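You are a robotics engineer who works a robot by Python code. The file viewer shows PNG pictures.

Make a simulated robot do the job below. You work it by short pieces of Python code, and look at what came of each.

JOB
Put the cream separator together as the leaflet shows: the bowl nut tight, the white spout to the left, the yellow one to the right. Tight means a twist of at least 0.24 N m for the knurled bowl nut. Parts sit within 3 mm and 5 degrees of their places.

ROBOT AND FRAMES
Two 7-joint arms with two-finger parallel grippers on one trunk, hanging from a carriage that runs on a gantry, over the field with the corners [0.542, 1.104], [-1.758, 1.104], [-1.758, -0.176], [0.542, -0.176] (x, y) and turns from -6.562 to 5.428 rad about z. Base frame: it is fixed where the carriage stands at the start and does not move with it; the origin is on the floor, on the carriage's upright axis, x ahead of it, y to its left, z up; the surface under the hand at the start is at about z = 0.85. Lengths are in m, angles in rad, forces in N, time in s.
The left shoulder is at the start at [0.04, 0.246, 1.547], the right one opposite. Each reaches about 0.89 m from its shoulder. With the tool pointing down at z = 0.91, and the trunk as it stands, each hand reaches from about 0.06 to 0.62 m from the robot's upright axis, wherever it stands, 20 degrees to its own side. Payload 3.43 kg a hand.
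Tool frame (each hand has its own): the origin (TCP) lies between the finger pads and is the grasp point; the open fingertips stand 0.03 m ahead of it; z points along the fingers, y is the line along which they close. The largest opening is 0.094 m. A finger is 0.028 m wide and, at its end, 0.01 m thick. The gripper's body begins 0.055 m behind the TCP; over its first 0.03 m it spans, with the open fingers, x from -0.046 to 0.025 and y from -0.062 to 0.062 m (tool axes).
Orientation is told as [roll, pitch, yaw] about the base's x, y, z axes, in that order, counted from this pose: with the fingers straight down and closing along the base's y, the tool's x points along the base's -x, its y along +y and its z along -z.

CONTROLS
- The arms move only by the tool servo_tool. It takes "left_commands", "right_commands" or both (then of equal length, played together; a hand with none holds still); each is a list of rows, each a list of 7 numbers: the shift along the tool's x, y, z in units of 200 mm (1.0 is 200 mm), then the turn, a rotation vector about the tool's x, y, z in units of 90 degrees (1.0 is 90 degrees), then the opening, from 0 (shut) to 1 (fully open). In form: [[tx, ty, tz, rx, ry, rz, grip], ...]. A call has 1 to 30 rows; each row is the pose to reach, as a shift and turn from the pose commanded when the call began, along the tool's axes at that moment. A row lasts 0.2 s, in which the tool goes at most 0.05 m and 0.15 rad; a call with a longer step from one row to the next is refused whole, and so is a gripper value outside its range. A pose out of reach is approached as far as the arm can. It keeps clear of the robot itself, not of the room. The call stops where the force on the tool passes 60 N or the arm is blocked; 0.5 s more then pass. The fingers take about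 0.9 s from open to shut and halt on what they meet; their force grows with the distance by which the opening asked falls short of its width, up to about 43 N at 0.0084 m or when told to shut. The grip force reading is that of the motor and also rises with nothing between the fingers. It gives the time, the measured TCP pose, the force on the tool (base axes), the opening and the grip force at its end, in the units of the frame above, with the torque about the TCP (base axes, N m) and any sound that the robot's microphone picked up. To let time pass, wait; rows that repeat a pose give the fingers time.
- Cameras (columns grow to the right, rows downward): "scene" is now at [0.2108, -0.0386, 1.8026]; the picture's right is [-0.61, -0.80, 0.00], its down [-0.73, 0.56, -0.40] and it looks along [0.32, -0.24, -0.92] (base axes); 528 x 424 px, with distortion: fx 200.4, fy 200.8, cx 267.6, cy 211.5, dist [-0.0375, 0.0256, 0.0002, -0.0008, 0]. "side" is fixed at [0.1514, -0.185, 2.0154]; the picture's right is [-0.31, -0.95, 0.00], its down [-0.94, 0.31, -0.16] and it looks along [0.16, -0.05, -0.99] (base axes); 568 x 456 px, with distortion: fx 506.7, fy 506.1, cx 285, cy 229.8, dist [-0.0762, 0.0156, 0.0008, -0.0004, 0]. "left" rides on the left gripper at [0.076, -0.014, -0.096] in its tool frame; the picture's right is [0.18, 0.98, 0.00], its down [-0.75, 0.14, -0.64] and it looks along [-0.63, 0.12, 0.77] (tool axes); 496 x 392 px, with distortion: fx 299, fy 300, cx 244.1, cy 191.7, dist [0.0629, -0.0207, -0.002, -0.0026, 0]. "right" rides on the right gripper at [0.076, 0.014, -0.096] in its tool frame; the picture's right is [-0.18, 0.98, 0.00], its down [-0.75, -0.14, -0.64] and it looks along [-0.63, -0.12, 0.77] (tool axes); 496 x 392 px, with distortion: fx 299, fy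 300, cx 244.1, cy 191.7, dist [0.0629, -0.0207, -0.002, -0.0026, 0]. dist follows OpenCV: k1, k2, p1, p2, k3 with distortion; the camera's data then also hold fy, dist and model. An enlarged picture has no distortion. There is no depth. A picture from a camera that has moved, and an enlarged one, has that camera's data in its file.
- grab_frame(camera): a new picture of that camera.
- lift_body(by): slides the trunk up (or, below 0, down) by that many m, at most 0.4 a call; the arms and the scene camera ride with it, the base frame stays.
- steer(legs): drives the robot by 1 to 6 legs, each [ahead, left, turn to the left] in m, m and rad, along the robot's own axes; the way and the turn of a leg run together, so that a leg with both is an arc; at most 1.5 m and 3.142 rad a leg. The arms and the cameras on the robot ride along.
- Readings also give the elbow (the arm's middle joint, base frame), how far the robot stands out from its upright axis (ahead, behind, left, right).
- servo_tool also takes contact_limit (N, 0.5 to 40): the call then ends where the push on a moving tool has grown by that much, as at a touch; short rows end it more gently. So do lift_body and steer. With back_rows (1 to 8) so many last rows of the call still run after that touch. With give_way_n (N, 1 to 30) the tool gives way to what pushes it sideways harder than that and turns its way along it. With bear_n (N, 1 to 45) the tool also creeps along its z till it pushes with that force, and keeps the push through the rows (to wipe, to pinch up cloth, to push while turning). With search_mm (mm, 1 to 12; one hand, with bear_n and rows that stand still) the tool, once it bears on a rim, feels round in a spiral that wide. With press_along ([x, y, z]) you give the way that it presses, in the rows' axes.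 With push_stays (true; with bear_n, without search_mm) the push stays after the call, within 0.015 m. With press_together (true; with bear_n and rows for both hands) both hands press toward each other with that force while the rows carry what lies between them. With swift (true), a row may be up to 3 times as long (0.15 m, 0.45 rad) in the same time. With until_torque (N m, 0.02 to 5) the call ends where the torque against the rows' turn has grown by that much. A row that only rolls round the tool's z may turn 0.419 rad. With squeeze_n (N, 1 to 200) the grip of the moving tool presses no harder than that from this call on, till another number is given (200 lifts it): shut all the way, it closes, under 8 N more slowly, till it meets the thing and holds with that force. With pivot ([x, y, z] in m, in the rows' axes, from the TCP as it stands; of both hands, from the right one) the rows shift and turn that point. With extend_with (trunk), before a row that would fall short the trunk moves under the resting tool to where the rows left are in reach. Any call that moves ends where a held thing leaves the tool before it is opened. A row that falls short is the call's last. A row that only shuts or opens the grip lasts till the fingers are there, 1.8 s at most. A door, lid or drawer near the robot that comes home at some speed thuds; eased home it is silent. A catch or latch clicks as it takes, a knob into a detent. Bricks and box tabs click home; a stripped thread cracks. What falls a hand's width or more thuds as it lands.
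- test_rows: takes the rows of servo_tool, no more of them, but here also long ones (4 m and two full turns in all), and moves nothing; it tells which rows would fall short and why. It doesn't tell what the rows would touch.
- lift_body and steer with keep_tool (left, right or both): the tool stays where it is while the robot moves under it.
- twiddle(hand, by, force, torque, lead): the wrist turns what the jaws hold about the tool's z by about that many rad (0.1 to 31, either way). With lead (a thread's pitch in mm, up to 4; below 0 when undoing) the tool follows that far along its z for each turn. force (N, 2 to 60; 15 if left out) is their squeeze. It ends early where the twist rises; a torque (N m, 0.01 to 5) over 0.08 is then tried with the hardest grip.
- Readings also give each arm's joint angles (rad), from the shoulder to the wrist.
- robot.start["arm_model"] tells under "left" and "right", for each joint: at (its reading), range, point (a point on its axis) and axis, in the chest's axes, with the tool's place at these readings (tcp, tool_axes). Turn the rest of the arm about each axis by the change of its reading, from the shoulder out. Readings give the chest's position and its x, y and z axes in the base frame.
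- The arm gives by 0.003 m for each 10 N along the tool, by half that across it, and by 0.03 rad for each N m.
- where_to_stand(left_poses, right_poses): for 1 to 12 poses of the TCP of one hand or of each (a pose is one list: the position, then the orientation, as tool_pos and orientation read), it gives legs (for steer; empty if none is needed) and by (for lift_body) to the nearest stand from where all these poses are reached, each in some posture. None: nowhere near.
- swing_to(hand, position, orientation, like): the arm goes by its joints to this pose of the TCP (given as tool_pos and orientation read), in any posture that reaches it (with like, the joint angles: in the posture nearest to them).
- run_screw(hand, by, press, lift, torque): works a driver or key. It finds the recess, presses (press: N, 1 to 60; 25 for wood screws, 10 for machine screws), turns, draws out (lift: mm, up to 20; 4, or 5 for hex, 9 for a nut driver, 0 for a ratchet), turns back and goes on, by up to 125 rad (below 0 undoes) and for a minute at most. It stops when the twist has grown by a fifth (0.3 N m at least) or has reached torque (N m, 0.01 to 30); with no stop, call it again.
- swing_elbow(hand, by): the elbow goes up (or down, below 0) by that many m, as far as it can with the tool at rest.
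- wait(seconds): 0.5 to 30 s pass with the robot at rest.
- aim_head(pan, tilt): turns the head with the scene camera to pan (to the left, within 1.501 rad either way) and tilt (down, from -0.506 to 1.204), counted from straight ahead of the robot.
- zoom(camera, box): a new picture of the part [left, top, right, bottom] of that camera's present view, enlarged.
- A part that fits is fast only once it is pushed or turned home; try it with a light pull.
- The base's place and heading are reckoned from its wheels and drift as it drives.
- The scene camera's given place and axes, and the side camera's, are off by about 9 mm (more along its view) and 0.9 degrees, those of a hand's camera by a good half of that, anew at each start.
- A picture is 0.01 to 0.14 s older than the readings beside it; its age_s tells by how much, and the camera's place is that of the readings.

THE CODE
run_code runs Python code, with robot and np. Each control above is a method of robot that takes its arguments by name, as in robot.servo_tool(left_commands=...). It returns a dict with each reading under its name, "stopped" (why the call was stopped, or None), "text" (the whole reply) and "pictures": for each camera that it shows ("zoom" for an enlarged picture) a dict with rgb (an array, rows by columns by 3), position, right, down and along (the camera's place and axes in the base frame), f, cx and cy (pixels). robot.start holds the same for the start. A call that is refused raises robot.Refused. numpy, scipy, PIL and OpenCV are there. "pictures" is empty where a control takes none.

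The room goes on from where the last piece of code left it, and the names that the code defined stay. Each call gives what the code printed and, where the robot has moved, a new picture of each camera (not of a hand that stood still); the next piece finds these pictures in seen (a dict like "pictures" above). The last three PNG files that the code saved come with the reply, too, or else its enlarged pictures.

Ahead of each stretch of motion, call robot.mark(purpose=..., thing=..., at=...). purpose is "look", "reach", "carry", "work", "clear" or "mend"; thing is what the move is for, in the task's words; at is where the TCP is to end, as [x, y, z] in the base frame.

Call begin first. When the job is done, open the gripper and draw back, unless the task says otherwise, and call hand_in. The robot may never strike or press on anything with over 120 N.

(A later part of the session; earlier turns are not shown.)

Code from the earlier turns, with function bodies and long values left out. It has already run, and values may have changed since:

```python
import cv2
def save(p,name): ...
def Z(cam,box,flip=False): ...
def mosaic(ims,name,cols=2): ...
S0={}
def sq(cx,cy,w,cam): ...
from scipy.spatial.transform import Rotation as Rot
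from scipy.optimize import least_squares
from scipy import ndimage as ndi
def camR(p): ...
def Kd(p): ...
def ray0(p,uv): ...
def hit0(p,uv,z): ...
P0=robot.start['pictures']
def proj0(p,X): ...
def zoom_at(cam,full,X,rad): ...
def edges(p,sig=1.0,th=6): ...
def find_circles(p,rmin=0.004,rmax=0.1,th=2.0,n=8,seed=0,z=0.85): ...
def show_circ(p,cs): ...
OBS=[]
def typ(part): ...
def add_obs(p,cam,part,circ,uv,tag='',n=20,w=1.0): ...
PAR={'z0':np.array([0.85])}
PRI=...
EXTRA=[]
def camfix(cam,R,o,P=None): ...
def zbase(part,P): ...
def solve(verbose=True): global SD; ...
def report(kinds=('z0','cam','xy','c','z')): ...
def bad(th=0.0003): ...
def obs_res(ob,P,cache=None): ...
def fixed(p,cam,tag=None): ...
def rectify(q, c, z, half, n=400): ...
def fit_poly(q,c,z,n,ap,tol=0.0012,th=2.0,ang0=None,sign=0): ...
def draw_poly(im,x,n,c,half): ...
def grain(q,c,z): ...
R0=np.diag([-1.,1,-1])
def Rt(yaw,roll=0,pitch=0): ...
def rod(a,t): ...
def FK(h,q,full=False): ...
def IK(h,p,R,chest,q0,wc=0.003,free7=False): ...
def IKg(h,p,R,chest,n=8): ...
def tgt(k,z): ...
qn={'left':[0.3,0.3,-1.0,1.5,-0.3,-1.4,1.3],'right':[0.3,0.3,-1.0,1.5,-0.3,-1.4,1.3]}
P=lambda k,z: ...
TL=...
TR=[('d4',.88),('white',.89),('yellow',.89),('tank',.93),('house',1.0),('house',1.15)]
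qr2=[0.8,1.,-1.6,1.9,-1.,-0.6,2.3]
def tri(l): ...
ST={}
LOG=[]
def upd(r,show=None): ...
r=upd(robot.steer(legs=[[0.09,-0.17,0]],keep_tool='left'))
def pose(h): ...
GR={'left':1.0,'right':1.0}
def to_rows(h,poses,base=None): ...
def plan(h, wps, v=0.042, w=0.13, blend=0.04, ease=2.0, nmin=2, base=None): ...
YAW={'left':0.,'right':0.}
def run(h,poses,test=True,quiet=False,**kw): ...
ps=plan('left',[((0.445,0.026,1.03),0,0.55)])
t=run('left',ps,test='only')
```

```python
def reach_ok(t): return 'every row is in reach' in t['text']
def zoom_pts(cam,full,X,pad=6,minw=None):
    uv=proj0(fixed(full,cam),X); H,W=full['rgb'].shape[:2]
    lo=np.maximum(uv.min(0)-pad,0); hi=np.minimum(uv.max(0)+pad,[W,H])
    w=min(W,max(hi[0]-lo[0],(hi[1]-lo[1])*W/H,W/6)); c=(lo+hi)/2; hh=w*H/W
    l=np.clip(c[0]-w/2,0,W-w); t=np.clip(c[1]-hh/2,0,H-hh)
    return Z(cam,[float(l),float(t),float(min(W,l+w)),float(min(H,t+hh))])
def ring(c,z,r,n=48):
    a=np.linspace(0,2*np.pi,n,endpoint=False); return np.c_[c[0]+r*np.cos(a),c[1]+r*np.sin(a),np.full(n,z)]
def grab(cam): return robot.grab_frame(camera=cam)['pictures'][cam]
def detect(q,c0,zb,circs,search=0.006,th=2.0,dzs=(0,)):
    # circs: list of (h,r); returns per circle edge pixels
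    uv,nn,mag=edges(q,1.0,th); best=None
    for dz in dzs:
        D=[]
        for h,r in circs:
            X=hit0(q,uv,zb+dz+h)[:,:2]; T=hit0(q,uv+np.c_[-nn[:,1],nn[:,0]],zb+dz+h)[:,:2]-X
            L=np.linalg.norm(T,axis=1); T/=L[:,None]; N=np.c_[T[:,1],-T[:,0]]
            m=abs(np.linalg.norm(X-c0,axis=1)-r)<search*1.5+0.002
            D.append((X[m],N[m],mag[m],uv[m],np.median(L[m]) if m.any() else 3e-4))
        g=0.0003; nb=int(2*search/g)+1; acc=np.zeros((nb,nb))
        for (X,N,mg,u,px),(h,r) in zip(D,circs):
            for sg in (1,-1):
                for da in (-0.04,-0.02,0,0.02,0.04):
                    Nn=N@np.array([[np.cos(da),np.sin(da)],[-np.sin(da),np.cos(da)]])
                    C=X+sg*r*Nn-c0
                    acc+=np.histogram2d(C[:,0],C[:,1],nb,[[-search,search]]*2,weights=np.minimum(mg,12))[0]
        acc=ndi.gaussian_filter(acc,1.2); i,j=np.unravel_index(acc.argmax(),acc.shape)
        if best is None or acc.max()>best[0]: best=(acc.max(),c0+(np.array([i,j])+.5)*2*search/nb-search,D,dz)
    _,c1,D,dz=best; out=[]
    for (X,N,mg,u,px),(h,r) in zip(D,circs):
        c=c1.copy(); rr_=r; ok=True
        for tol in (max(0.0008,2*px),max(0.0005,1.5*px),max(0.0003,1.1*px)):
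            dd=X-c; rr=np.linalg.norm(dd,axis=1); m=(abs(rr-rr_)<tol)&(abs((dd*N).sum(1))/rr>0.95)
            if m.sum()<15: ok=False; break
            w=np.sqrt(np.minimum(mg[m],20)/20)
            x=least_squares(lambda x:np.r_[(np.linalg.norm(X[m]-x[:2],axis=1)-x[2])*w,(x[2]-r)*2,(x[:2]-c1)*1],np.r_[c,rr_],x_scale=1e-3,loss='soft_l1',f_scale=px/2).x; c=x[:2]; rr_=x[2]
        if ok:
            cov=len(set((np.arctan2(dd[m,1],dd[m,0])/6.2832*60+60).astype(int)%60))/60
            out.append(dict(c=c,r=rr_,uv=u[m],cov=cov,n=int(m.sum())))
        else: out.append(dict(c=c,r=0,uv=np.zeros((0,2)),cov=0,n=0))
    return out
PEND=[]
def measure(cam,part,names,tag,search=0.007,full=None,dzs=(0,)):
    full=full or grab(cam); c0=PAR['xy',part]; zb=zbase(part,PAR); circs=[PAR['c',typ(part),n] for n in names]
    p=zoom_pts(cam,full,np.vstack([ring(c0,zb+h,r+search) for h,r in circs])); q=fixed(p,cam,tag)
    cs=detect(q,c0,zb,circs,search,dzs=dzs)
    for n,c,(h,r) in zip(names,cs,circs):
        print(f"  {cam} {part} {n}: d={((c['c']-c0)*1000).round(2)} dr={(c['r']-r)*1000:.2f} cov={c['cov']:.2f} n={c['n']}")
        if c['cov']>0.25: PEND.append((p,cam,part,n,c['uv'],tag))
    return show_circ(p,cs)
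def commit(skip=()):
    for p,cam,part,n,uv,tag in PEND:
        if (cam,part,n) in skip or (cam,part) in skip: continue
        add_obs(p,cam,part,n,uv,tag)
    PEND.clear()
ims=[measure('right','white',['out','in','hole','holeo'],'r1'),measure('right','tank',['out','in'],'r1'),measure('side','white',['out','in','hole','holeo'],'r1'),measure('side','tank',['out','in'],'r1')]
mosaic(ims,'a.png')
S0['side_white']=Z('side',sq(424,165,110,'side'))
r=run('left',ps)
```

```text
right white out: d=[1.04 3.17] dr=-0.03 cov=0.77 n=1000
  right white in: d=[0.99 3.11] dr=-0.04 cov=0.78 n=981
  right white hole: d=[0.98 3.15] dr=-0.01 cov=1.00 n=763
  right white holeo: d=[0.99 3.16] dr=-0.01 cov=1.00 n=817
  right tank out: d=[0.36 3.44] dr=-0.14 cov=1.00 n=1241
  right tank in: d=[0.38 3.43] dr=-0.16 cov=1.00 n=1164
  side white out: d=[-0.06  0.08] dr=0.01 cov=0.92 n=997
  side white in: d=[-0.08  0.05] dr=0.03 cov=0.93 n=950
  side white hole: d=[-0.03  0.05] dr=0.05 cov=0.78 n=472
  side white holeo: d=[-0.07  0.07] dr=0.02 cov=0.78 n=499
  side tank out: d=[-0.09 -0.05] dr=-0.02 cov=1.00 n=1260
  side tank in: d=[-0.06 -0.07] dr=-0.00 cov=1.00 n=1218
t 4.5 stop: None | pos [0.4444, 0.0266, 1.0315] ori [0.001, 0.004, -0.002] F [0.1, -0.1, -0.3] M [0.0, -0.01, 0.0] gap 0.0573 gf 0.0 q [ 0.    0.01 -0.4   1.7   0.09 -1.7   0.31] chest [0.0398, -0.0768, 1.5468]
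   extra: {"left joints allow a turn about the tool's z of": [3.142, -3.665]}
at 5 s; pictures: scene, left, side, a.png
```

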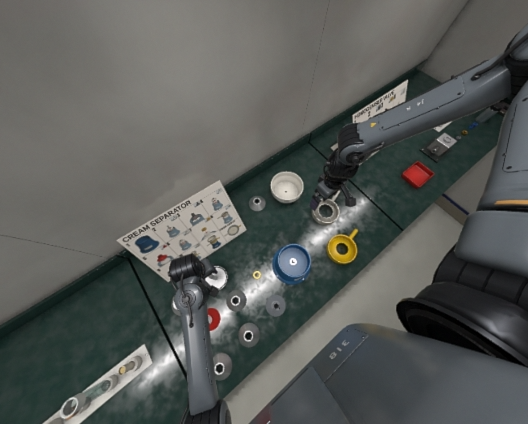

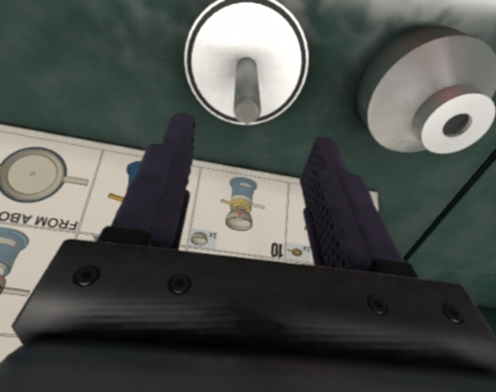

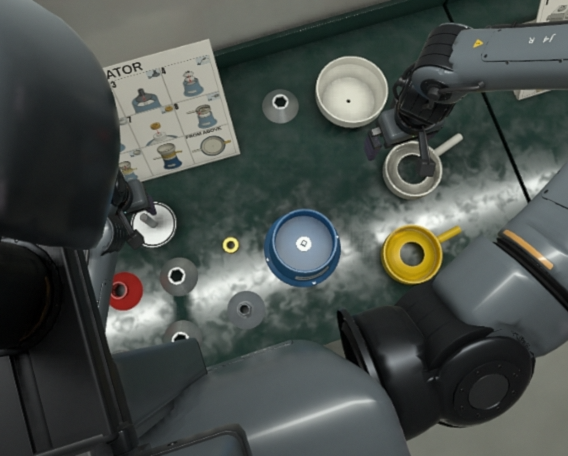

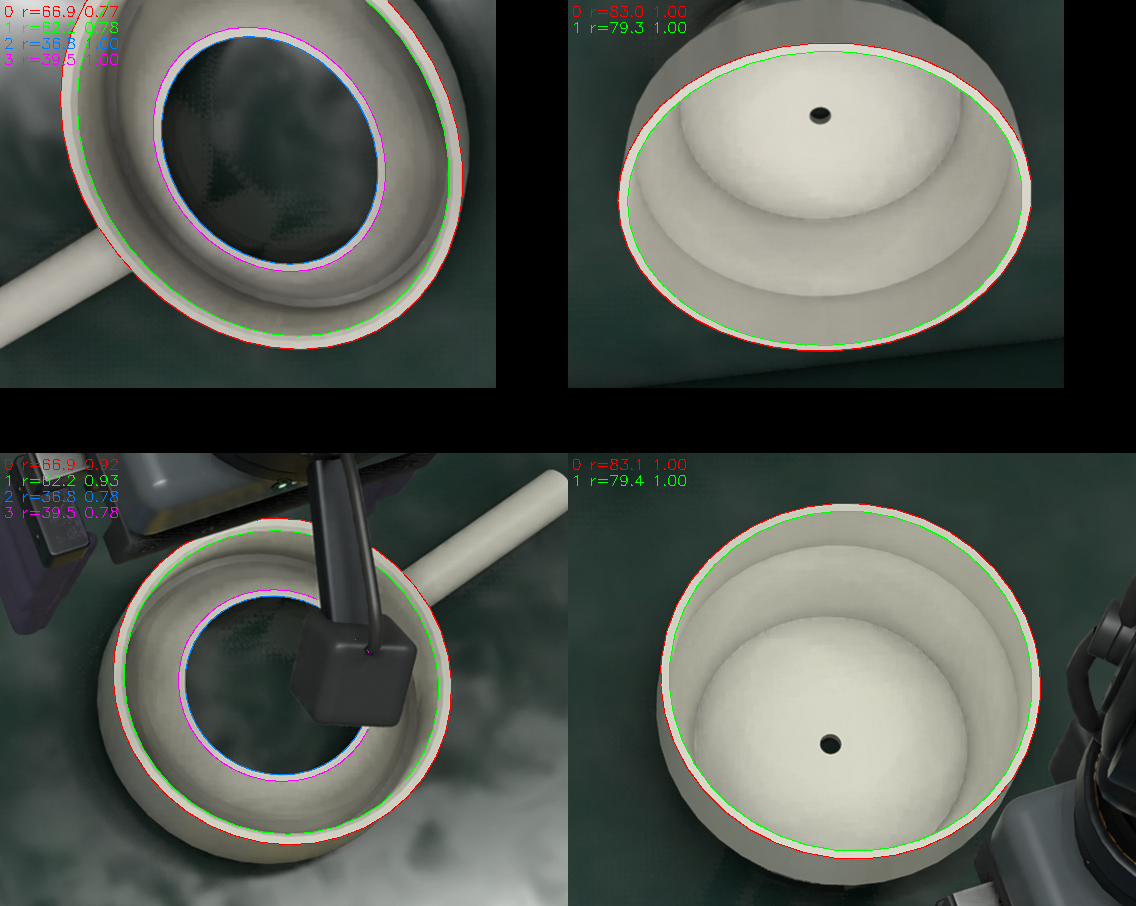

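```python
def frame_of(ob): 
    if ob['cam']=='side': return 0
    return TAGF.get(ob['tag'],CURF)
TAGF={'t0':0,'r1':1}; CURF=1; FC={0:np.array([0.04,-0.077,0])}
PAR['frame',0]=np.zeros(3)
def place(cam,R,o,tag,fr,P,cache=None):
    d=P['cam',cam]
    if cache is not None:
        if cam not in cache: cache[cam]=Rot.from_rotvec(d[3:]).as_matrix()
        dR=cache[cam]
    else: dR=Rot.from_rotvec(d[3:]).as_matrix()
    o=o+R@d[:3]; R=R@dR
    if cam!='side' and ('view',cam,tag) in P:
        v=P['view',cam,tag]; o=o+v[:3]; R=(np.eye(3)+np.array([[0,-v[5],v[4]],[v[5],0,-v[3]],[-v[4],v[3],0]]))@R
    for f in range(fr,CURF):
        v=P['frame',f]; c,s=np.cos(v[2]),np.sin(v[2]); M=np.array([[c,-s,0],[s,c,0],[0,0,1]]); o=FC[f]+M@(o-FC[f])+[v[0],v[1],0]; R=M@R
    return R,o
def fixed(p,cam,tag=None):
    fr=0 if cam=='side' else TAGF.get(tag,CURF)
    R,o=place(cam,camR(p),np.array(p['position'],float),tag,fr,PAR)
    q=dict(p); q['position']=o; q['right'],q['down'],q['along']=R.T; return q
def obs_res(ob,P,cache=None):
    R,o=place(ob['cam'],ob['R'],ob['o'],ob['tag'],frame_of(ob),P,cache)
    h,r=P['c',typ(ob['part']),ob['circ']]; z=zbase(ob['part'],P)+h
    X=ob['n']@R.T; X=o+X*((z-o[2])/X[:,2])[:,None]
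    if 'dn' not in ob: ob['dn']=o[2]-z
    return (np.linalg.norm(X[:,:2]-P['xy',ob['part']],axis=1)-r)*ob['dn']/(o[2]-z)
def obs_keys(ob):
    ks=['z0',('cam',ob['cam']),('view',ob['cam'],ob['tag']),('c',typ(ob['part']),ob['circ']),('xy',ob['part']),('z',ob['part'])]+[('frame',f) for f in range(frame_of(ob),CURF)]
    return [k for k in ks if k in PAR]
SIG={('cam','side'):[.005,.005,.008,.009,.009,.009],('cam','scene'):[.005,.005,.008,.009,.009,.009],('cam','left'):[.003,.003,.004,.005,.005,.005],('cam','right'):[.003,.003,.004,.005,.005,.005]}
def solve(verbose=True,iters=6):
    global SD
    for ob in OBS:
        TAGF.setdefault(ob['tag'],CURF)
        if ob['cam']!='side': PAR.setdefault(('view',ob['cam'],ob['tag']),np.zeros(6))
    keys=list(PAR); off=dict(zip(keys,np.r_[0,np.cumsum([len(PAR[k]) for k in keys])])); N=sum(len(PAR[k]) for k in keys)
    for it in range(iters):
        H=np.eye(N)*1.0; g=np.zeros(N); cost=0
        def addblock(fun,ks,rob):
            nonlocal cost
            r=np.atleast_1d(fun(PAR)); J=[]; ix=[]
            for k in ks:
                for i in range(len(PAR[k])):
                    old=PAR[k][i]; PAR[k][i]=old+1e-6; J.append((np.atleast_1d(fun(PAR))-r)/1e-6); PAR[k][i]=old; ix.append(off[k]+i)
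            J=np.array(J).T; w=1/np.sqrt(1+(r/1.5)**2) if rob else np.ones(len(r))
            H[np.ix_(ix,ix)]+=J.T@(J*w[:,None]); g[ix]+=J.T@(w*r); cost+=(w*r*r).sum()/2
        for ob in OBS:
            sg=0.0003 if ob['cam'] in('side','scene') else 0.0002
            addblock(lambda P:obs_res(ob,P)*ob['w']/sg,obs_keys(ob),True)
        for k in keys:
            s=SIG.get(k,{'view':[.0003]*3+[.001]*3,'frame':[.005,.005,.006]}.get(k[0]))
            if s is not None: addblock(lambda P:P[k]/np.array(s),[k],False)
        addblock(lambda P:(P['z0']-0.85)/0.01,['z0'],False)
        for k,(i,m,s) in PRI.items(): addblock(lambda P:(P[k][i]-m)/s,[k],False)
        for fun,ks in EXTRA: addblock(fun,ks,False)
        dx=-np.linalg.solve(H,g)
        for k in keys: PAR[k]=PAR[k]+dx[off[k]:off[k]+len(PAR[k])]
        if abs(dx).max()<2e-5: break
    sd=np.sqrt(np.diag(np.linalg.inv(H))); SD={k:sd[off[k]:off[k]+len(PAR[k])] for k in keys}
    if verbose: print('cost',round(cost,1),'it',it,'obs',len(OBS))
commit(); solve()
ims=[measure('left','base',['out','bo','bi','top'],'l1',0.009,dzs=(-0.006,-0.003,0,0.003,0.006,0.009)),measure('left','hood',['top','hole','sh','bot'],'l1',0.009,dzs=(-0.006,-0.003,0,0.003,0.006,0.009))]
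mosaic(ims,'a.png')
mosaic([Z('scene',[112,205,190,285]),Z('scene',[165,175,250,255])],'b.png')
```

```text
cost 229.9 it 2 obs 104
  left base out: d=[-1.98  0.84] dr=0.29 cov=0.90 n=1027
  left base bo: d=[-1.99  0.84] dr=0.13 cov=0.93 n=1038
  left base bi: d=[-1.99  0.84] dr=0.27 cov=0.93 n=977
  left base top: d=[-1.24  1.  ] dr=0.14 cov=0.85 n=156
  left hood top: d=[-3.55 -0.22] dr=-0.07 cov=1.00 n=543
  left hood hole: d=[-3.56 -0.23] dr=-0.07 cov=1.00 n=228
  left hood sh: d=[-3.69 -0.25] dr=-0.19 cov=0.80 n=778
  left hood bot: d=[-3.66  0.04] dr=0.00 cov=0.52 n=394
at 5 s; pictures: a.png, b.png
```

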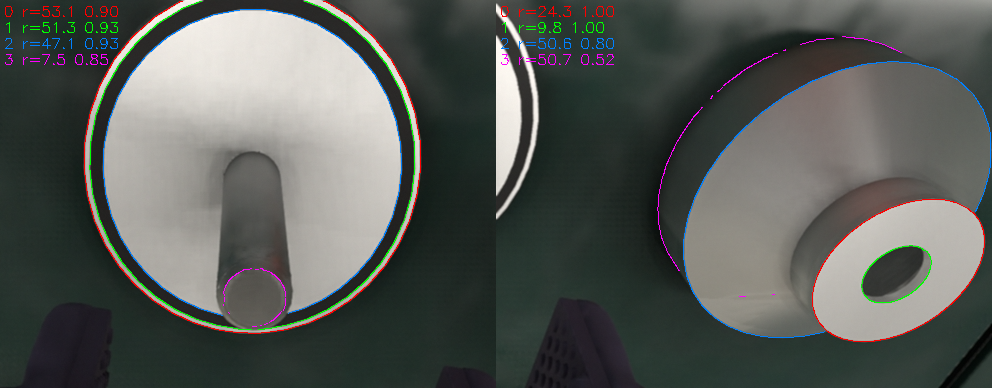

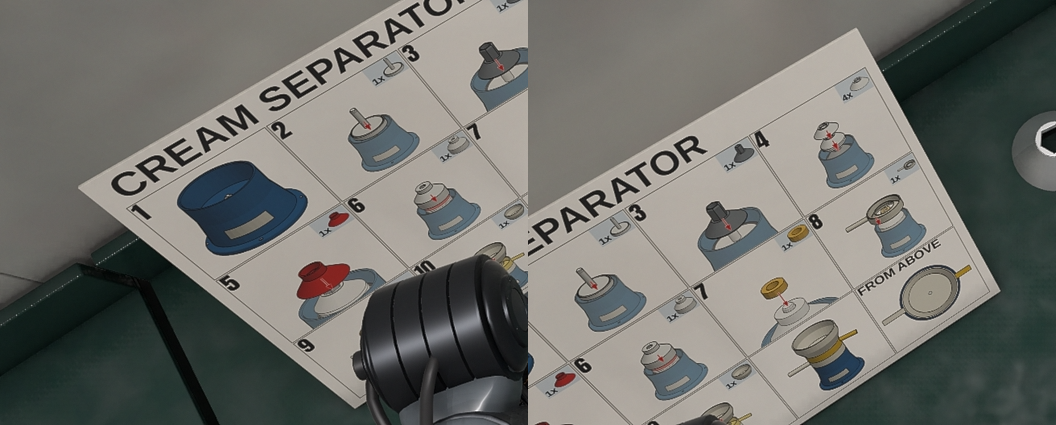

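```python
commit(skip=[('left','base','top')])
fs=grab('scene')
ims=[measure('scene',k,n,'s1',0.006,fs) for k,n in (('house',['out','boss']),('d4',['rim','top']),('d1',['rim','top']),('d2',['rim','top']),('tank',['out','in']),('yellow',['out','hole']))]
commit(); solve(); report(('z0','cam','xy','frame')); bad()
mosaic(ims,'a.png',3)
fl=grab('left')
def tool2w(h,X):
    p,R=pose(h); return p+np.atleast_2d(X)@R.T
def finger_view(h,gap,full=None):
    full=full or grab(h); out=[]
    for s in (-1,1):
        X=tool2w(h,[[x,s*(gap/2+t),z] for x in(-.014,.014) for t in (0,.01) for z in (.03,.015)])
        p=zoom_pts(h,full,X,12); q=fixed(p,h); im=np.clip(p['rgb'].astype(float)*2.5,0,255).astype(np.uint8)
        for u in proj0(q,tool2w(h,[[x,s*gap/2,z] for x in np.arange(-.014,.0141,.002) for z in (.03,)]+[[x,s*gap/2,z] for x in(-.014,.014) for z in np.arange(0,.03,.005)])): cv2.circle(im,tuple(int(round(v)) for v in u),1,(0,255,0),-1)
        out.append((im,p))
    return out
fv=finger_view('left',0.0573,fl); mosaic([a for a,b in fv],'b.png')
print(grain(fixed(zoom_pts('left',fl,ring(PAR['xy','base'],PAR['z0'][0]+.016,.055)),'left','l1'),PAR['xy','base'],PAR['z0'][0]+.0164))
```

```text
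scene house out: d=[-1.03 -1.5 ] dr=0.05 cov=1.00 n=672
  scene house boss: d=[-0.95 -1.6 ] dr=0.02 cov=1.00 n=150
  scene d4 rim: d=[-0.91 -2.23] dr=0.01 cov=1.00 n=329
  scene d4 top: d=[-1.05 -2.18] dr=0.22 cov=1.00 n=138
  scene d1 rim: d=[-0.33 -1.68] dr=-0.07 cov=0.98 n=394
  scene d1 top: d=[-0.46 -1.81] dr=0.18 cov=1.00 n=193
  scene d2 rim: d=[-0.3  -1.47] dr=0.01 cov=1.00 n=475
  scene d2 top: d=[-0.19 -1.58] dr=0.16 cov=1.00 n=208
  scene tank out: d=[-1.25 -2.19] dr=0.06 cov=1.00 n=630
  scene tank in: d=[-1.23 -2.22] dr=0.06 cov=1.00 n=599
  scene yellow out: d=[-1.33 -1.49] dr=0.10 cov=1.00 n=560
  scene yellow hole: d=[-1.27 -1.42] dr=-0.15 cov=1.00 n=243
cost 271.6 it 3 obs 123
z0 [842.2] +- [3.5]
('cam', 'side') [ 1.7 -4.2  6.   8.9  6.8 -0.3] +- [2.  2.  4.8 0.5 0.7 3. ]
('cam', 'scene') [-3.7  2.2 -1.9 -7.9  3.2  4.9] +- [2.  2.  3.8 0.8 1.4 2.8]
('cam', 'left') [-0.   0.6 -0.4 -2.6 -3.1  1.9] +- [2.3 1.9 2.7 1.5 2.4 2.5]
('cam', 'right') [-0.8 -0.8 -3.1  5.5  3.3 -6. ] +- [2.3 1.9 2.5 0.9 2.1 2.4]
('xy', 'base') [453.6  29. ] +- [2.3 2.4]
('xy', 'hood') [448.8 189.1] +- [2.5 3.1]
('xy', 'red') [327.9 139.6] +- [2.3 2.9]
('xy', 'd1') [320.7   8.9] +- [2.2 2.3]
('xy', 'd2') [179.7  41.6] +- [2.3 2.5]
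('xy', 'd3') [159.5 192.6] +- [2.5 3.1]
('xy', 'd4') [ 645.5 -344.3] +- [2.9 2.2]
('xy', 'dist') [ 200.1 -116. ] +- [2.1 2. ]
('xy', 'nut') [ 351.9 -127.4] +- [2.1 2. ]
('xy', 'house') [ 293.3 -282.1] +- [2.1 1.9]
('xy', 'yellow') [ 200.1 -513.2] +- [2.3 2.5]
('xy', 'white') [ 386.8 -586.9] +- [2.4 2.8]
('xy', 'tank') [ 603.1 -505.8] +- [2.8 2.6]
('frame', 0) [-0.2  1.9  1.8] +- [0.5 0.7 0.9]
  bad t0 side house fl 0.35 0.17
  bad t0 scene house flb 0.42 0.02
  bad t0 scene white bot 0.51 -0.01
  bad t0 side tank floor 0.55 -0.02
(np.float64(-83.0), np.float64(3.6216675920310744))
at 5 s; pictures: a.png, b.png
```

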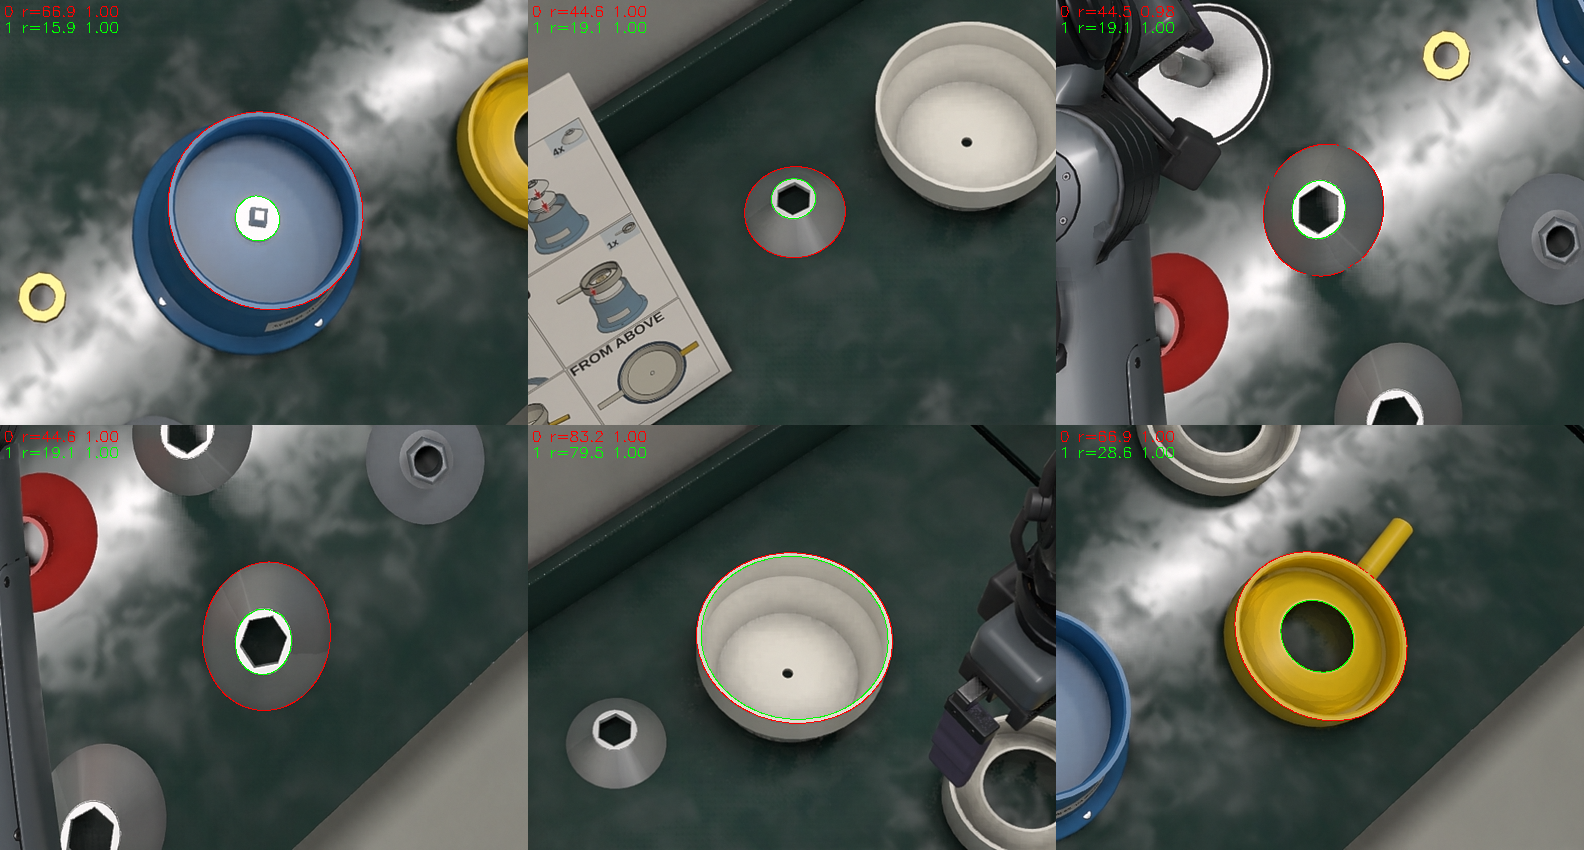

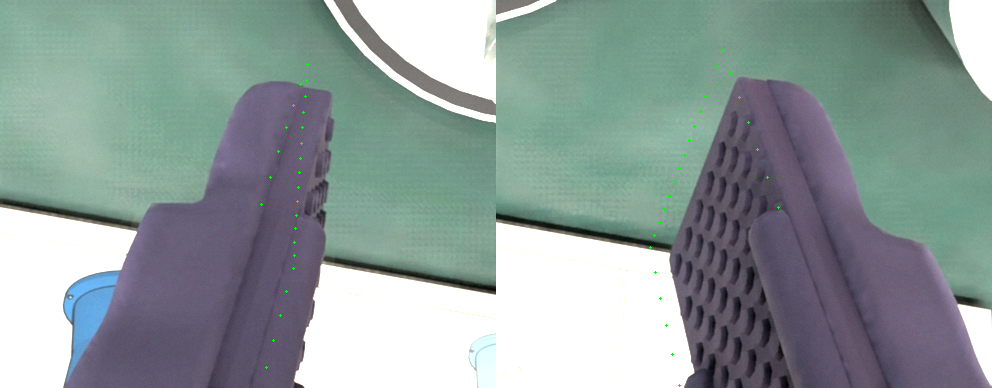

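```python
def crop(im,c,half=40,s=5,gain=1.0):
    x0,y0=int(c[0]-half),int(c[1]-half); P_=np.pad(im,((half*2,half*2),(half*2,half*2),(0,0)))
    o=cv2.resize(np.clip(P_[y0+2*half:y0+4*half,x0+2*half:x0+4*half].astype(float)*gain,0,255).astype(np.uint8),None,fx=s,fy=s,interpolation=cv2.INTER_CUBIC)
    for v in range((x0//10+1)*10,x0+2*half,10): u=int((v-x0+.5)*s); cv2.line(o,(u,0),(u,8),(255,255,0),1); cv2.putText(o,str(v),(u-12,20),0,0.35,(255,255,0),1)
    for v in range((y0//10+1)*10,y0+2*half,10): u=int((v-y0+.5)*s); cv2.line(o,(0,u),(8,u),(255,255,0),1); cv2.putText(o,str(v),(10,u+4),0,0.35,(255,255,0),1)
    return o
mosaic([crop(fv[0][1]['rgb'],(325,100),gain=3),crop(fv[1][1]['rgb'],(246,85),gain=3),crop(fv[1][1]['rgb'],(178,256),gain=3)],'a.png',3)
fvr=finger_view('right',0.0941); mosaic([a for a,b in fvr],'b.png')
fv_pose={'left':pose('left'),'right':pose('right')}
```

```text
at 5 s; pictures: a.png, b.png
```

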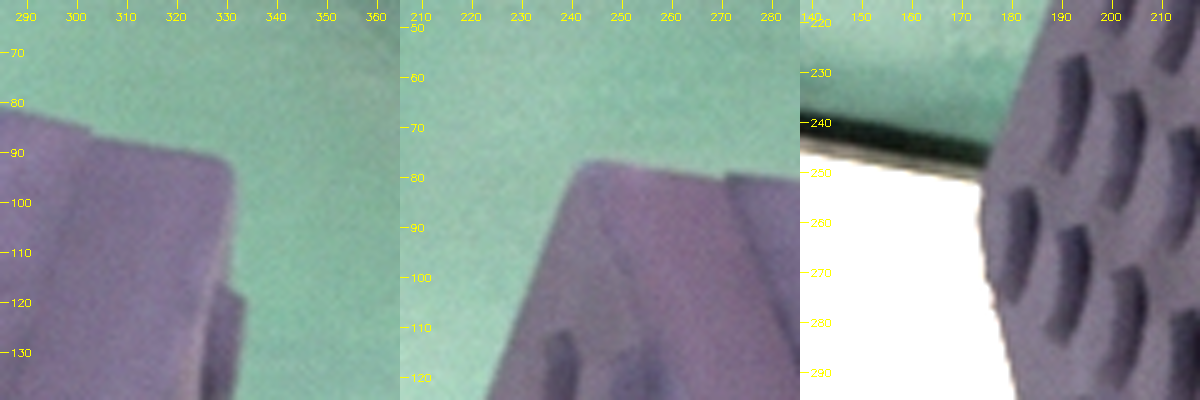

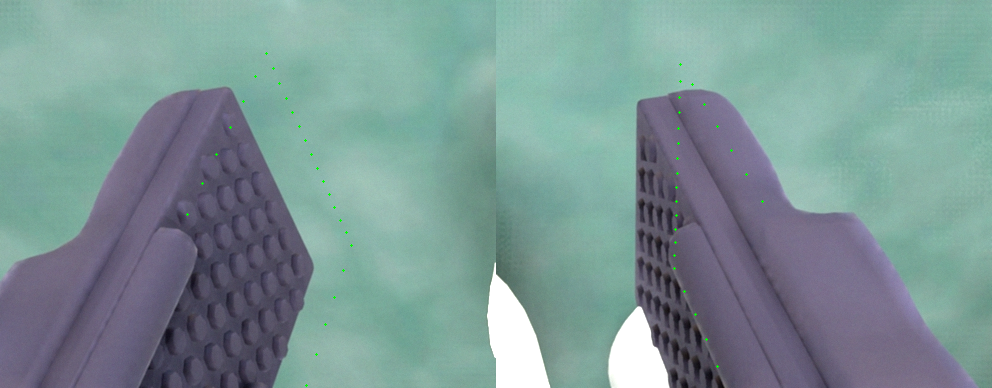

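```python
PAR['tip']=np.array([0.012,0.0,0.03])
EXTRA.append((lambda P:(P['tip']-[0.012,0,0.03])/[0.002,0.0007,0.0006],['tip']))
def add_corner(h,p,tp,gap,sx,sy,uv,sig=0.00015):
    n=ray0(p,uv)[0]; R=tp[1].T@camR(p); o=tp[1].T@(np.array(p['position'])-tp[0])
    def f(P):
        d=P['cam',h]; Rc=R@Rot.from_rotvec(d[3:]).as_matrix(); oc=o+R@d[:3]
        X=np.array([sx*P['tip'][0],sy*(gap/2+P['tip'][1]),P['tip'][2]]); c=Rc.T@(X-oc)
        return (c[:2]/c[2]-n[:2])*0.14/sig
    EXTRA.append((f,[('cam',h),'tip'])); return o
print(add_corner('left',fv[0][1],fv_pose['left'],0.0573,1,-1,(332.5,91.5)))
add_corner('left',fv[1][1],fv_pose['left'],0.0573,1,1,(242.3,75.8))
add_corner('left',fv[1][1],fv_pose['left'],0.0573,-1,1,(173,257))
print(add_corner('right',fvr[0][1],fv_pose['right'],0.0941,1,-1,(230,86.5)))
add_corner('right',fvr[0][1],fv_pose['right'],0.0941,-1,-1,(314.5,267))
add_corner('right',fvr[1][1],fv_pose['right'],0.0941,1,1,(141,100))
solve(); report(('z0','cam','xy','frame','tip')); print([f(PAR).round(1) for f,k in EXTRA])
```

```text
[ 0.07555065 -0.01475546 -0.09491336]
[ 0.07639345  0.0135     -0.09664741]
cost 278.3 it 2 obs 123
z0 [847.7] +- [1.6]
('cam', 'side') [-0.1 -1.5 19.4  8.9  7.   0.8] +- [0.8 0.8 1.2 0.5 0.5 1.1]
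('cam', 'scene') [-2.7  6.4  7.5 -8.   3.7  6.1] +- [0.8 0.6 1.1 0.8 0.9 1.1]
('cam', 'left') [-2.5 -1.1 -2.9 -2.7 -3.9  3. ] +- [0.3 0.5 1.6 1.5 1.6 1.3]
('cam', 'right') [ 3.9 -3.9 -4.2  5.5  2.6 -5.2] +- [0.2 0.4 1.2 0.9 1.1 1. ]
('xy', 'base') [449.8  25.7] +- [1.  0.5]
('xy', 'hood') [445.3 183.1] +- [1.1 0.7]
('xy', 'red') [326.3 134.7] +- [0.9 0.7]
('xy', 'd1') [319.1   6.2] +- [0.8 0.5]
('xy', 'd2') [180.4  38.5] +- [0.8 0.6]
('xy', 'd3') [160.7 187. ] +- [0.8 0.8]
('xy', 'd4') [ 638.  -341.6] +- [1.1 0.4]
('xy', 'dist') [ 200.3 -116.5] +- [0.7 0.4]
('xy', 'nut') [ 349.5 -127.9] +- [0.8 0.3]
('xy', 'house') [ 291.7 -280.1] +- [0.7 0.3]
('xy', 'yellow') [ 199.8 -507.2] +- [0.7 0.5]
('xy', 'white') [ 383.3 -579.9] +- [0.8 0.5]
('xy', 'tank') [ 596.2 -500.5] +- [1.  0.5]
('frame', 0) [0.6 0.6 1.7] +- [0.4 0.5 0.9]
tip [13.3  0.  29.8] +- [0.2 0.3 0.6]
[array([ 0.7,  0. , -0.3]), array([ 0.1, -0.2]), array([ 0. , -0.2]), array([-0.2,  0.5]), array([0.1, 0.9]), array([-0. , -0.8]), array([ 0.1, -0.4])]
at 5 s; pictures: none, as the robot has not moved
```

```python
def camtool(h,r,p):
    tp=np.array(r[h+'_tool_pos']); R=Rot.from_euler('xyz',r[h+'_orientation']).as_matrix()@R0
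    return (R.T@(np.array(p['position'])-tp)*1000).round(1),(R.T@camR(p)).T.round(4).tolist()
for h in ('left','right'):
    print(h,'start',camtool(h,robot.start,P0[h]))
    for i in range(2):
        g=robot.grab_frame(camera=h); print(g['text'][:300], [k for k in g]); print(g['pictures'][h]['position'],g['pictures'][h]['along'],camtool(h,ST,g['pictures'][h]))
print(r['pictures'].keys())
if 'left' in r['pictures']: print(r['pictures']['left']['position'],camtool('left',r,r['pictures']['left']))
print(seen.keys()); 
for l in LOG: print(l['left_tool_pos'],l['left_orientation'],l['right_tool_pos'],l['right_orientation'],l['chest position'])
for h in ('left','right'):
    for l in LOG:
        T,RT=FK(h,l[h+'_joint angles']); C=np.array(l['chest axes']).T
        print(h,((C@T+l['chest position']-l[h+'_tool_pos'])*1000).round(1),Rot.from_matrix(C@RT@R0.T).as_euler('xyz').round(4))
```

```text
left start (array([ 74.8, -15.8, -96.5]), [[0.1851, 0.9827, -0.0017], [-0.7542, 0.141, -0.6414], [-0.63, 0.12, 0.7672]])
taken ['stopped', 'text', 'taken', 'pictures']
[0.3692 0.0119 1.1267] [ 0.628   0.1169 -0.7695] (array([ 75.6, -14.8, -94.9]), [[0.1843, 0.9829, 0.0012], [-0.7537, 0.1421, -0.6416], [-0.6308, 0.1174, 0.767]])
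taken ['stopped', 'text', 'taken', 'pictures']
[0.3692 0.0119 1.1267] [ 0.628   0.1169 -0.7695] (array([ 75.6, -14.8, -94.9]), [[0.1843, 0.9829, 0.0012], [-0.7537, 0.1421, -0.6416], [-0.6308, 0.1174, 0.767]])
right start (array([ 77.7,  13. , -96. ]), [[-0.1849, 0.9828, -0.0004], [-0.7517, -0.1417, -0.6441], [-0.6331, -0.1188, 0.7649]])
taken ['stopped', 'text', 'taken', 'pictures']
[ 0.3114 -0.4691  1.2422] [ 0.6302 -0.1177 -0.7675] (array([ 76.4,  13.5, -96.6]), [[-0.1845, 0.9828, -0.0012], [-0.7529, -0.1421, -0.6426], [-0.6317, -0.1177, 0.7662]])
taken ['stopped', 'text', 'taken', 'pictures']
[ 0.3114 -0.4691  1.2422] [ 0.6302 -0.1177 -0.7675] (array([ 76.4,  13.5, -96.6]), [[-0.1845, 0.9828, -0.0012], [-0.7529, -0.1421, -0.6426], [-0.6317, -0.1177, 0.7662]])
dict_keys([])
dict_keys(['scene', 'right', 'left', 'side'])
[0.6119, 0.0463, 1.1227] [-0.001, -0.001, -0.001] [0.3476, -0.4057, 1.1456] [0.0, 0.002, 0.0] [-0.0, -0.0005, 1.5471]
[0.6133, 0.0455, 1.123] [-0.001, -0.002, -0.001] [0.3879, -0.4828, 1.1449] [0.0, 0.002, 0.0] [0.0401, -0.0773, 1.5468]
[0.4444, 0.0266, 1.0315] [0.001, 0.004, -0.002] [0.3876, -0.4826, 1.1454] [0.0, 0.002, 0.0] [0.0398, -0.0768, 1.5468]
left [-0.  -0.4 -0.7] [0.0012 0.0005 0.0008]
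left [-1.2 -0.9  0.2] [-0.0003 -0.0014 -0.0008]
left [-0.5 -0.9 -0.2] [-0.0006  0.004  -0.0029]
right [ 0.2 -1.2 -0.2] [-0.0009  0.0002  0.0003]
right [ 0.1 -0.7  0.2] [ 0.0014 -0.0014 -0.0016]
right [-0.8  0.1 -0.3] [0.0002 0.0012 0.0014]
at 5 s; pictures: none, as the robot has not moved
```

```python
CT={}
for h,s in (('left',1),('right',-1)):
    a=np.radians(10.64); b=np.radians(40.0)
    rt=np.array([s*np.sin(a),np.cos(a),0]); al=np.array([-np.sin(b)*np.cos(a),s*np.sin(b)*np.sin(a),np.cos(b)]); dn=np.cross(al,rt)
    CT[h]=(np.array([0.076,-s*0.0143,-0.096]),np.array([rt,dn,al]).T)
def tool_est(h,st=None,pic=None):
    st=st or ST
    p=np.array(st[h+'_tool_pos']); Rs=[Rot.from_euler('xyz',st[h+'_orientation']).as_matrix()@R0]
    if pic is not None:
        Rs.append(camR(pic)@CT[h][1].T)
    R=Rot.from_matrix(np.array(Rs)).mean().as_matrix()
    if pic is not None: p=0.8*p+0.2*(np.array(pic['position'])-R@CT[h][0])
    return p,R
def fuse(h,pic,st=None):
    p,R=tool_est(h,st,pic); q=dict(pic); q['position']=p+R@CT[h][0]; q['right'],q['down'],q['along']=(R@CT[h][1]).T; q['tool']=(p,R); return q
def Z(cam,box):
    z=robot.zoom(camera=cam,box=box)['pictures']['zoom']
    return fuse(cam,z) if cam in CT else z
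def grab(cam):
    z=robot.grab_frame(camera=cam)['pictures'][cam]
    return fuse(cam,z) if cam in CT else z
for ob in OBS:
    if ob['cam'] in CT:
        pic=dict(position=ob['o'],right=ob['R'][:,0],down=ob['R'][:,1],along=ob['R'][:,2])
        q=fuse(ob['cam'],pic,{'t0':LOG[0],'r1':LOG[2],'l1':LOG[2]}[ob['tag']]); ob['o']=q['position']; ob['R']=camR(q)
def add_corner(h,p,gap,sx,sy,uv,sig=0.00015):
    n=ray0(p,uv)[0]; o,R=CT[h]
    def f(P):
        d=P['cam',h]; Rc=R@Rot.from_rotvec(d[3:]).as_matrix(); oc=o+R@d[:3]
        X=np.array([sx*P['tip'][0],sy*(gap/2+P['tip'][1]),P['tip'][2]]); c=Rc.T@(X-oc)
        return (c[:2]/c[2]-n[:2])*0.14/sig
    EXTRA.append((f,[('cam',h),'tip']))
del EXTRA[1:]
add_corner('left',fv[0][1],0.0573,1,-1,(332.5,91.5)); add_corner('left',fv[1][1],0.0573,1,1,(242.3,75.8)); add_corner('left',fv[1][1],0.0573,-1,1,(173,257))
add_corner('right',fvr[0][1],0.0941,1,-1,(230,86.5)); add_corner('right',fvr[0][1],0.0941,-1,-1,(314.5,267)); add_corner('right',fvr[1][1],0.0941,1,1,(141,100))
solve(); report(('z0','cam','xy','frame','tip','view')); print([f(PAR).round(1) for f,k in EXTRA]); print(PAR['c','base','top'],PAR['c','disc','rim'])
```

```text
cost 275.8 it 2 obs 123
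z0 [848.3] +- [1.6]
('cam', 'side') [-0.4 -1.6 18.4  8.9  7.   0.2] +- [0.8 0.8 1.2 0.5 0.5 1.1]
('cam', 'scene') [-2.8  6.3  6.5 -7.9  3.8  6. ] +- [0.8 0.6 1.1 0.8 0.9 1.1]
('cam', 'left') [-3.1 -1.5 -2.8 -2.  -4.7  3.1] +- [0.3 0.5 1.6 1.5 1.6 1.3]
('cam', 'right') [ 3.1 -3.8 -5.4  4.7  3.1 -5.3] +- [0.2 0.4 1.2 0.9 1.1 1. ]
('xy', 'base') [449.4  25.5] +- [1.  0.5]
('xy', 'hood') [445. 183.] +- [1.1 0.7]
('xy', 'red') [325.9 134.5] +- [0.9 0.7]
('xy', 'd1') [318.6   6. ] +- [0.8 0.5]
('xy', 'd2') [179.9  38.4] +- [0.8 0.6]
('xy', 'd3') [160.3 187. ] +- [0.8 0.8]
('xy', 'd4') [ 637.4 -342.1] +- [1.1 0.4]
('xy', 'dist') [ 199.7 -116.7] +- [0.7 0.4]
('xy', 'nut') [ 348.9 -128.2] +- [0.8 0.3]
('xy', 'house') [ 291.1 -280.3] +- [0.7 0.3]
('xy', 'yellow') [ 199.  -507.5] +- [0.7 0.5]
('xy', 'white') [ 382.5 -580.3] +- [0.8 0.5]
('xy', 'tank') [ 595.5 -500.9] +- [1.  0.5]
('frame', 0) [-0.   0.4  0.5] +- [0.4 0.5 0.9]
('view', 'scene', 't0') [-0.   0.  -0.1 -0.3 -0.1 -0.3] +- [0.3 0.3 0.2 0.7 0.7 0.8]
('view', 'right', 't0') [ 0.  -0.  -0.1 -0.1  0.4  0.3] +- [0.3 0.3 0.2 0.8 0.8 0.8]
('view', 'right', 'r1') [ 0.  -0.1  0.2 -0.  -0.3 -0.2] +- [0.3 0.3 0.2 0.8 0.8 0.8]
('view', 'left', 'l1') [-0.   0.1  0.   0.1 -0.1 -0.1] +- [0.3 0.3 0.3 1.  1.  1. ]
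('view', 'scene', 's1') [0.  0.  0.1 0.3 0.2 0.2] +- [0.3 0.3 0.2 0.7 0.7 0.8]
tip [13.4  0.2 29.8] +- [0.2 0.3 0.6]
[array([ 0.7,  0.3, -0.3]), array([ 0.2, -0.1]), array([-0.1, -0.3]), array([-0.3,  0.4]), array([-0.1,  0.7]), array([ 0. , -0.6]), array([ 0.2, -0.2])]
[0.09852314 0.00720065] [0.00067534 0.0438608 ]
at 5 s; pictures: none, as the robot has not moved
```

```python
b=PAR['xy','base']
robot.mark(purpose='reach',thing='bowl base',at=[float(b[0]),float(b[1]),0.936])
r=run('left',plan('left',[((b[0],b[1],0.99),0,0.45),((b[0],b[1],0.936),0,0.4)],v=0.03))
ims=[measure('left','base',['out','bo','bi','foot'],'l2',0.004)]
ims.append(Z('left',[130,80,380,280]))
mosaic(ims,'a.png')
```

```text
t 6.2 stop: None | pos [0.4485, 0.0252, 0.9368] ori [0.003, -0.006, 0.0] F [-0.7, -0.1, -0.1] M [-0.01, -0.01, 0.01] gap 0.038 gf 0.1 q [ 0.03 -0.02 -0.38  1.39  0.08 -1.42  0.3 ] chest [0.0398, -0.0768, 1.5468]
   extra: {"left joints allow a turn about the tool's z of": [5.934, -1.396]}
  left base out: d=[0.33 0.59] dr=0.27 cov=0.82 n=919
  left base bo: d=[0.34 0.6 ] dr=0.24 cov=0.83 n=882
  left base bi: d=[0.31 0.59] dr=0.23 cov=0.78 n=792
  left base foot: d=[0.01 0.5 ] dr=0.07 cov=0.48 n=86
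at 6 s; pictures: scene, left, side, a.png
```

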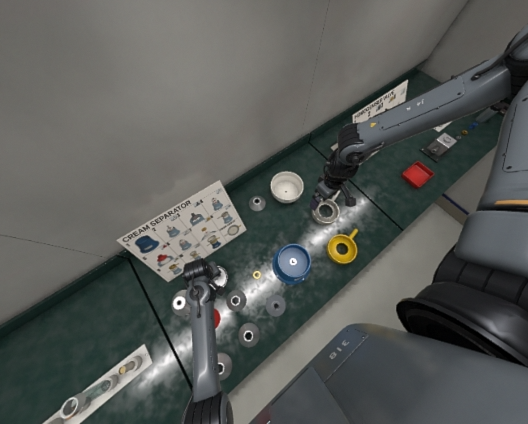

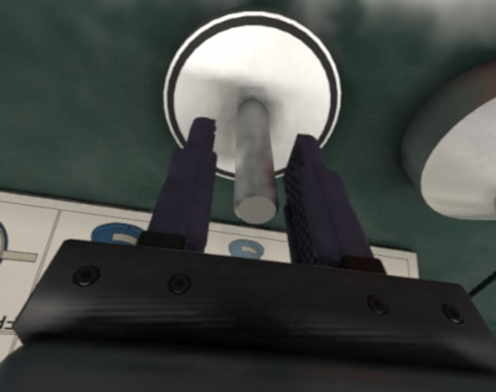

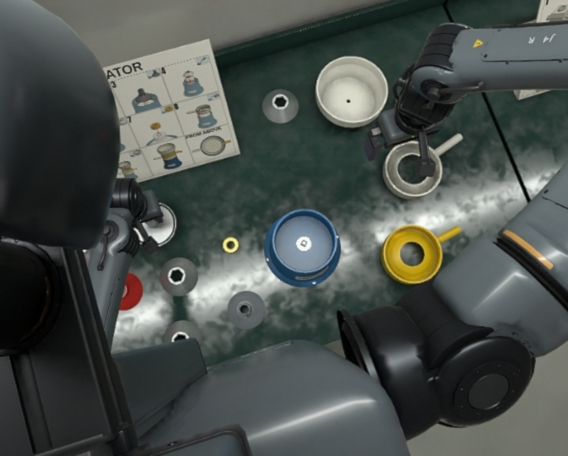

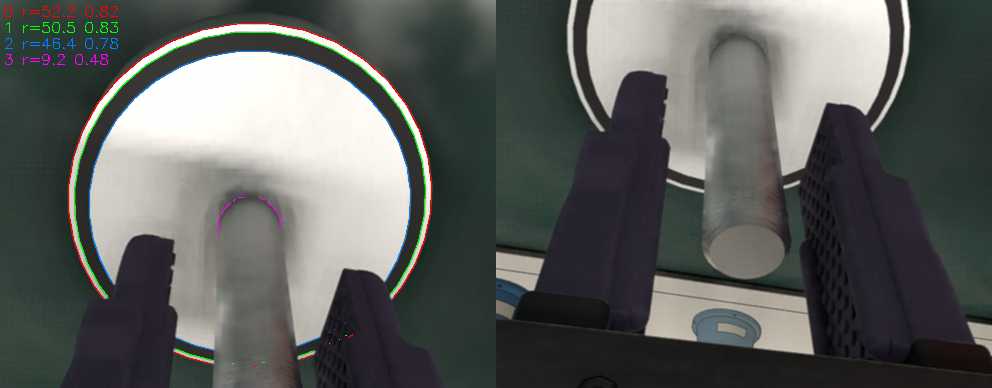

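```python
commit(skip=[('left','base','foot')]); solve(); report(('z0','cam')); print(PAR['xy','base'],PAR['c','base','out'])
CMD={'left':(pose('left')[0]+[0.0003,0,-0.0008],Rt(0.003,0,-0.002)),'right':(pose('right')[0],Rt(0))}
_plan=plan
def plan(h,wps,**kw): return _plan(h,wps,base=CMD[h],**kw)
def run(h,poses,test=True,quiet=False,**kw):
    rows=to_rows(h,poses,CMD[h]); assert len(rows)<=30,len(rows)
    if test:
        t=robot.test_rows(**{h+'_commands':rows})
        if test=='only': print(len(rows),t['text']); return t
        if not reach_ok(t): print('NOT RUN:',t['text']); raise RuntimeError('unreachable')
    r=upd(robot.servo_tool(**{h+'_commands':rows},**kw),None if quiet else h); GR[h]=rows[-1][6]
    yy=np.unwrap([YAW[h]]+[Rot.from_matrix(R@R0.T).as_euler('xyz')[2] for p,R,g in poses])[-1]
    y=ST[h+'_orientation'][2]; YAW[h]=y+2*np.pi*np.round((yy-y)/(2*np.pi))
    CMD[h]=(np.array(poses[-1][0]),poses[-1][1])
    if r['stopped'] or any(k in kw for k in('bear_n','give_way_n')) or np.linalg.norm(pose(h)[0]-CMD[h][0])>0.004: CMD[h]=pose(h); print('   (aim reset to measured pose)')
    ex={k:v for k,v in r.items() if k not in robot.start and k!='pictures' and 'joints allow' not in k}
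    if ex: print('   extra:',ex)
    return r
def grip(h,g,**kw): return run(h,[(CMD[h][0],CMD[h][1],g)],test=False,**kw)
grip('left',0.0)
robot.mark(purpose='carry',thing='bowl base',at=[0.291,-0.280,1.015])
r=run('left',plan('left',[((0.449,0.025,0.98),0,0),((0.39,0.0,1.085),0,0)],v=0.035))
```

```text
cost 279.9 it 2 obs 126
z0 [848.4] +- [1.6]
('cam', 'side') [-0.5 -1.6 18.1  8.9  6.9  0.3] +- [0.8 0.8 1.1 0.4 0.5 1.1]
('cam', 'scene') [-2.9  6.3  6.3 -7.9  3.7  6. ] +- [0.8 0.6 1.1 0.8 0.9 1.1]
('cam', 'left') [-3.2 -1.6 -2.7 -2.  -4.6  3.2] +- [0.3 0.5 1.6 1.4 1.5 1.2]
('cam', 'right') [ 3.1 -3.8 -5.4  4.7  3.1 -5.2] +- [0.2 0.4 1.2 0.9 1.1 0.9]
[0.44937531 0.02567516] [0.01598271 0.05197423]
t 6.9 stop: None | pos [0.4488, 0.0255, 0.9366] ori [0.001, -0.006, 0.0] F [-1.0, 0.2, -0.2] M [-0.16, 0.01, 0.02] gap 0.0174 gf 43.0 q [ 0.03 -0.02 -0.38  1.39  0.08 -1.42  0.3 ] chest [0.0398, -0.0768, 1.5468]
   extra: {'left_mean force': [-0.36, -0.13, 0.07], 'right_mean force': [0.12, -0.07, 0.1]}
t 8.9 stop: None | pos [0.3879, 0.0004, 1.0838] ori [-0.005, 0.001, 0.001] F [0.4, -0.3, -2.8] M [0.0, 0.03, -0.01] gap 0.0174 gf 43.1 q [-0.07  0.08 -0.55  1.95  0.13 -1.84  0.43] chest [0.0397, -0.0769, 1.5468]
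at 9 s; pictures: scene, left, side
```

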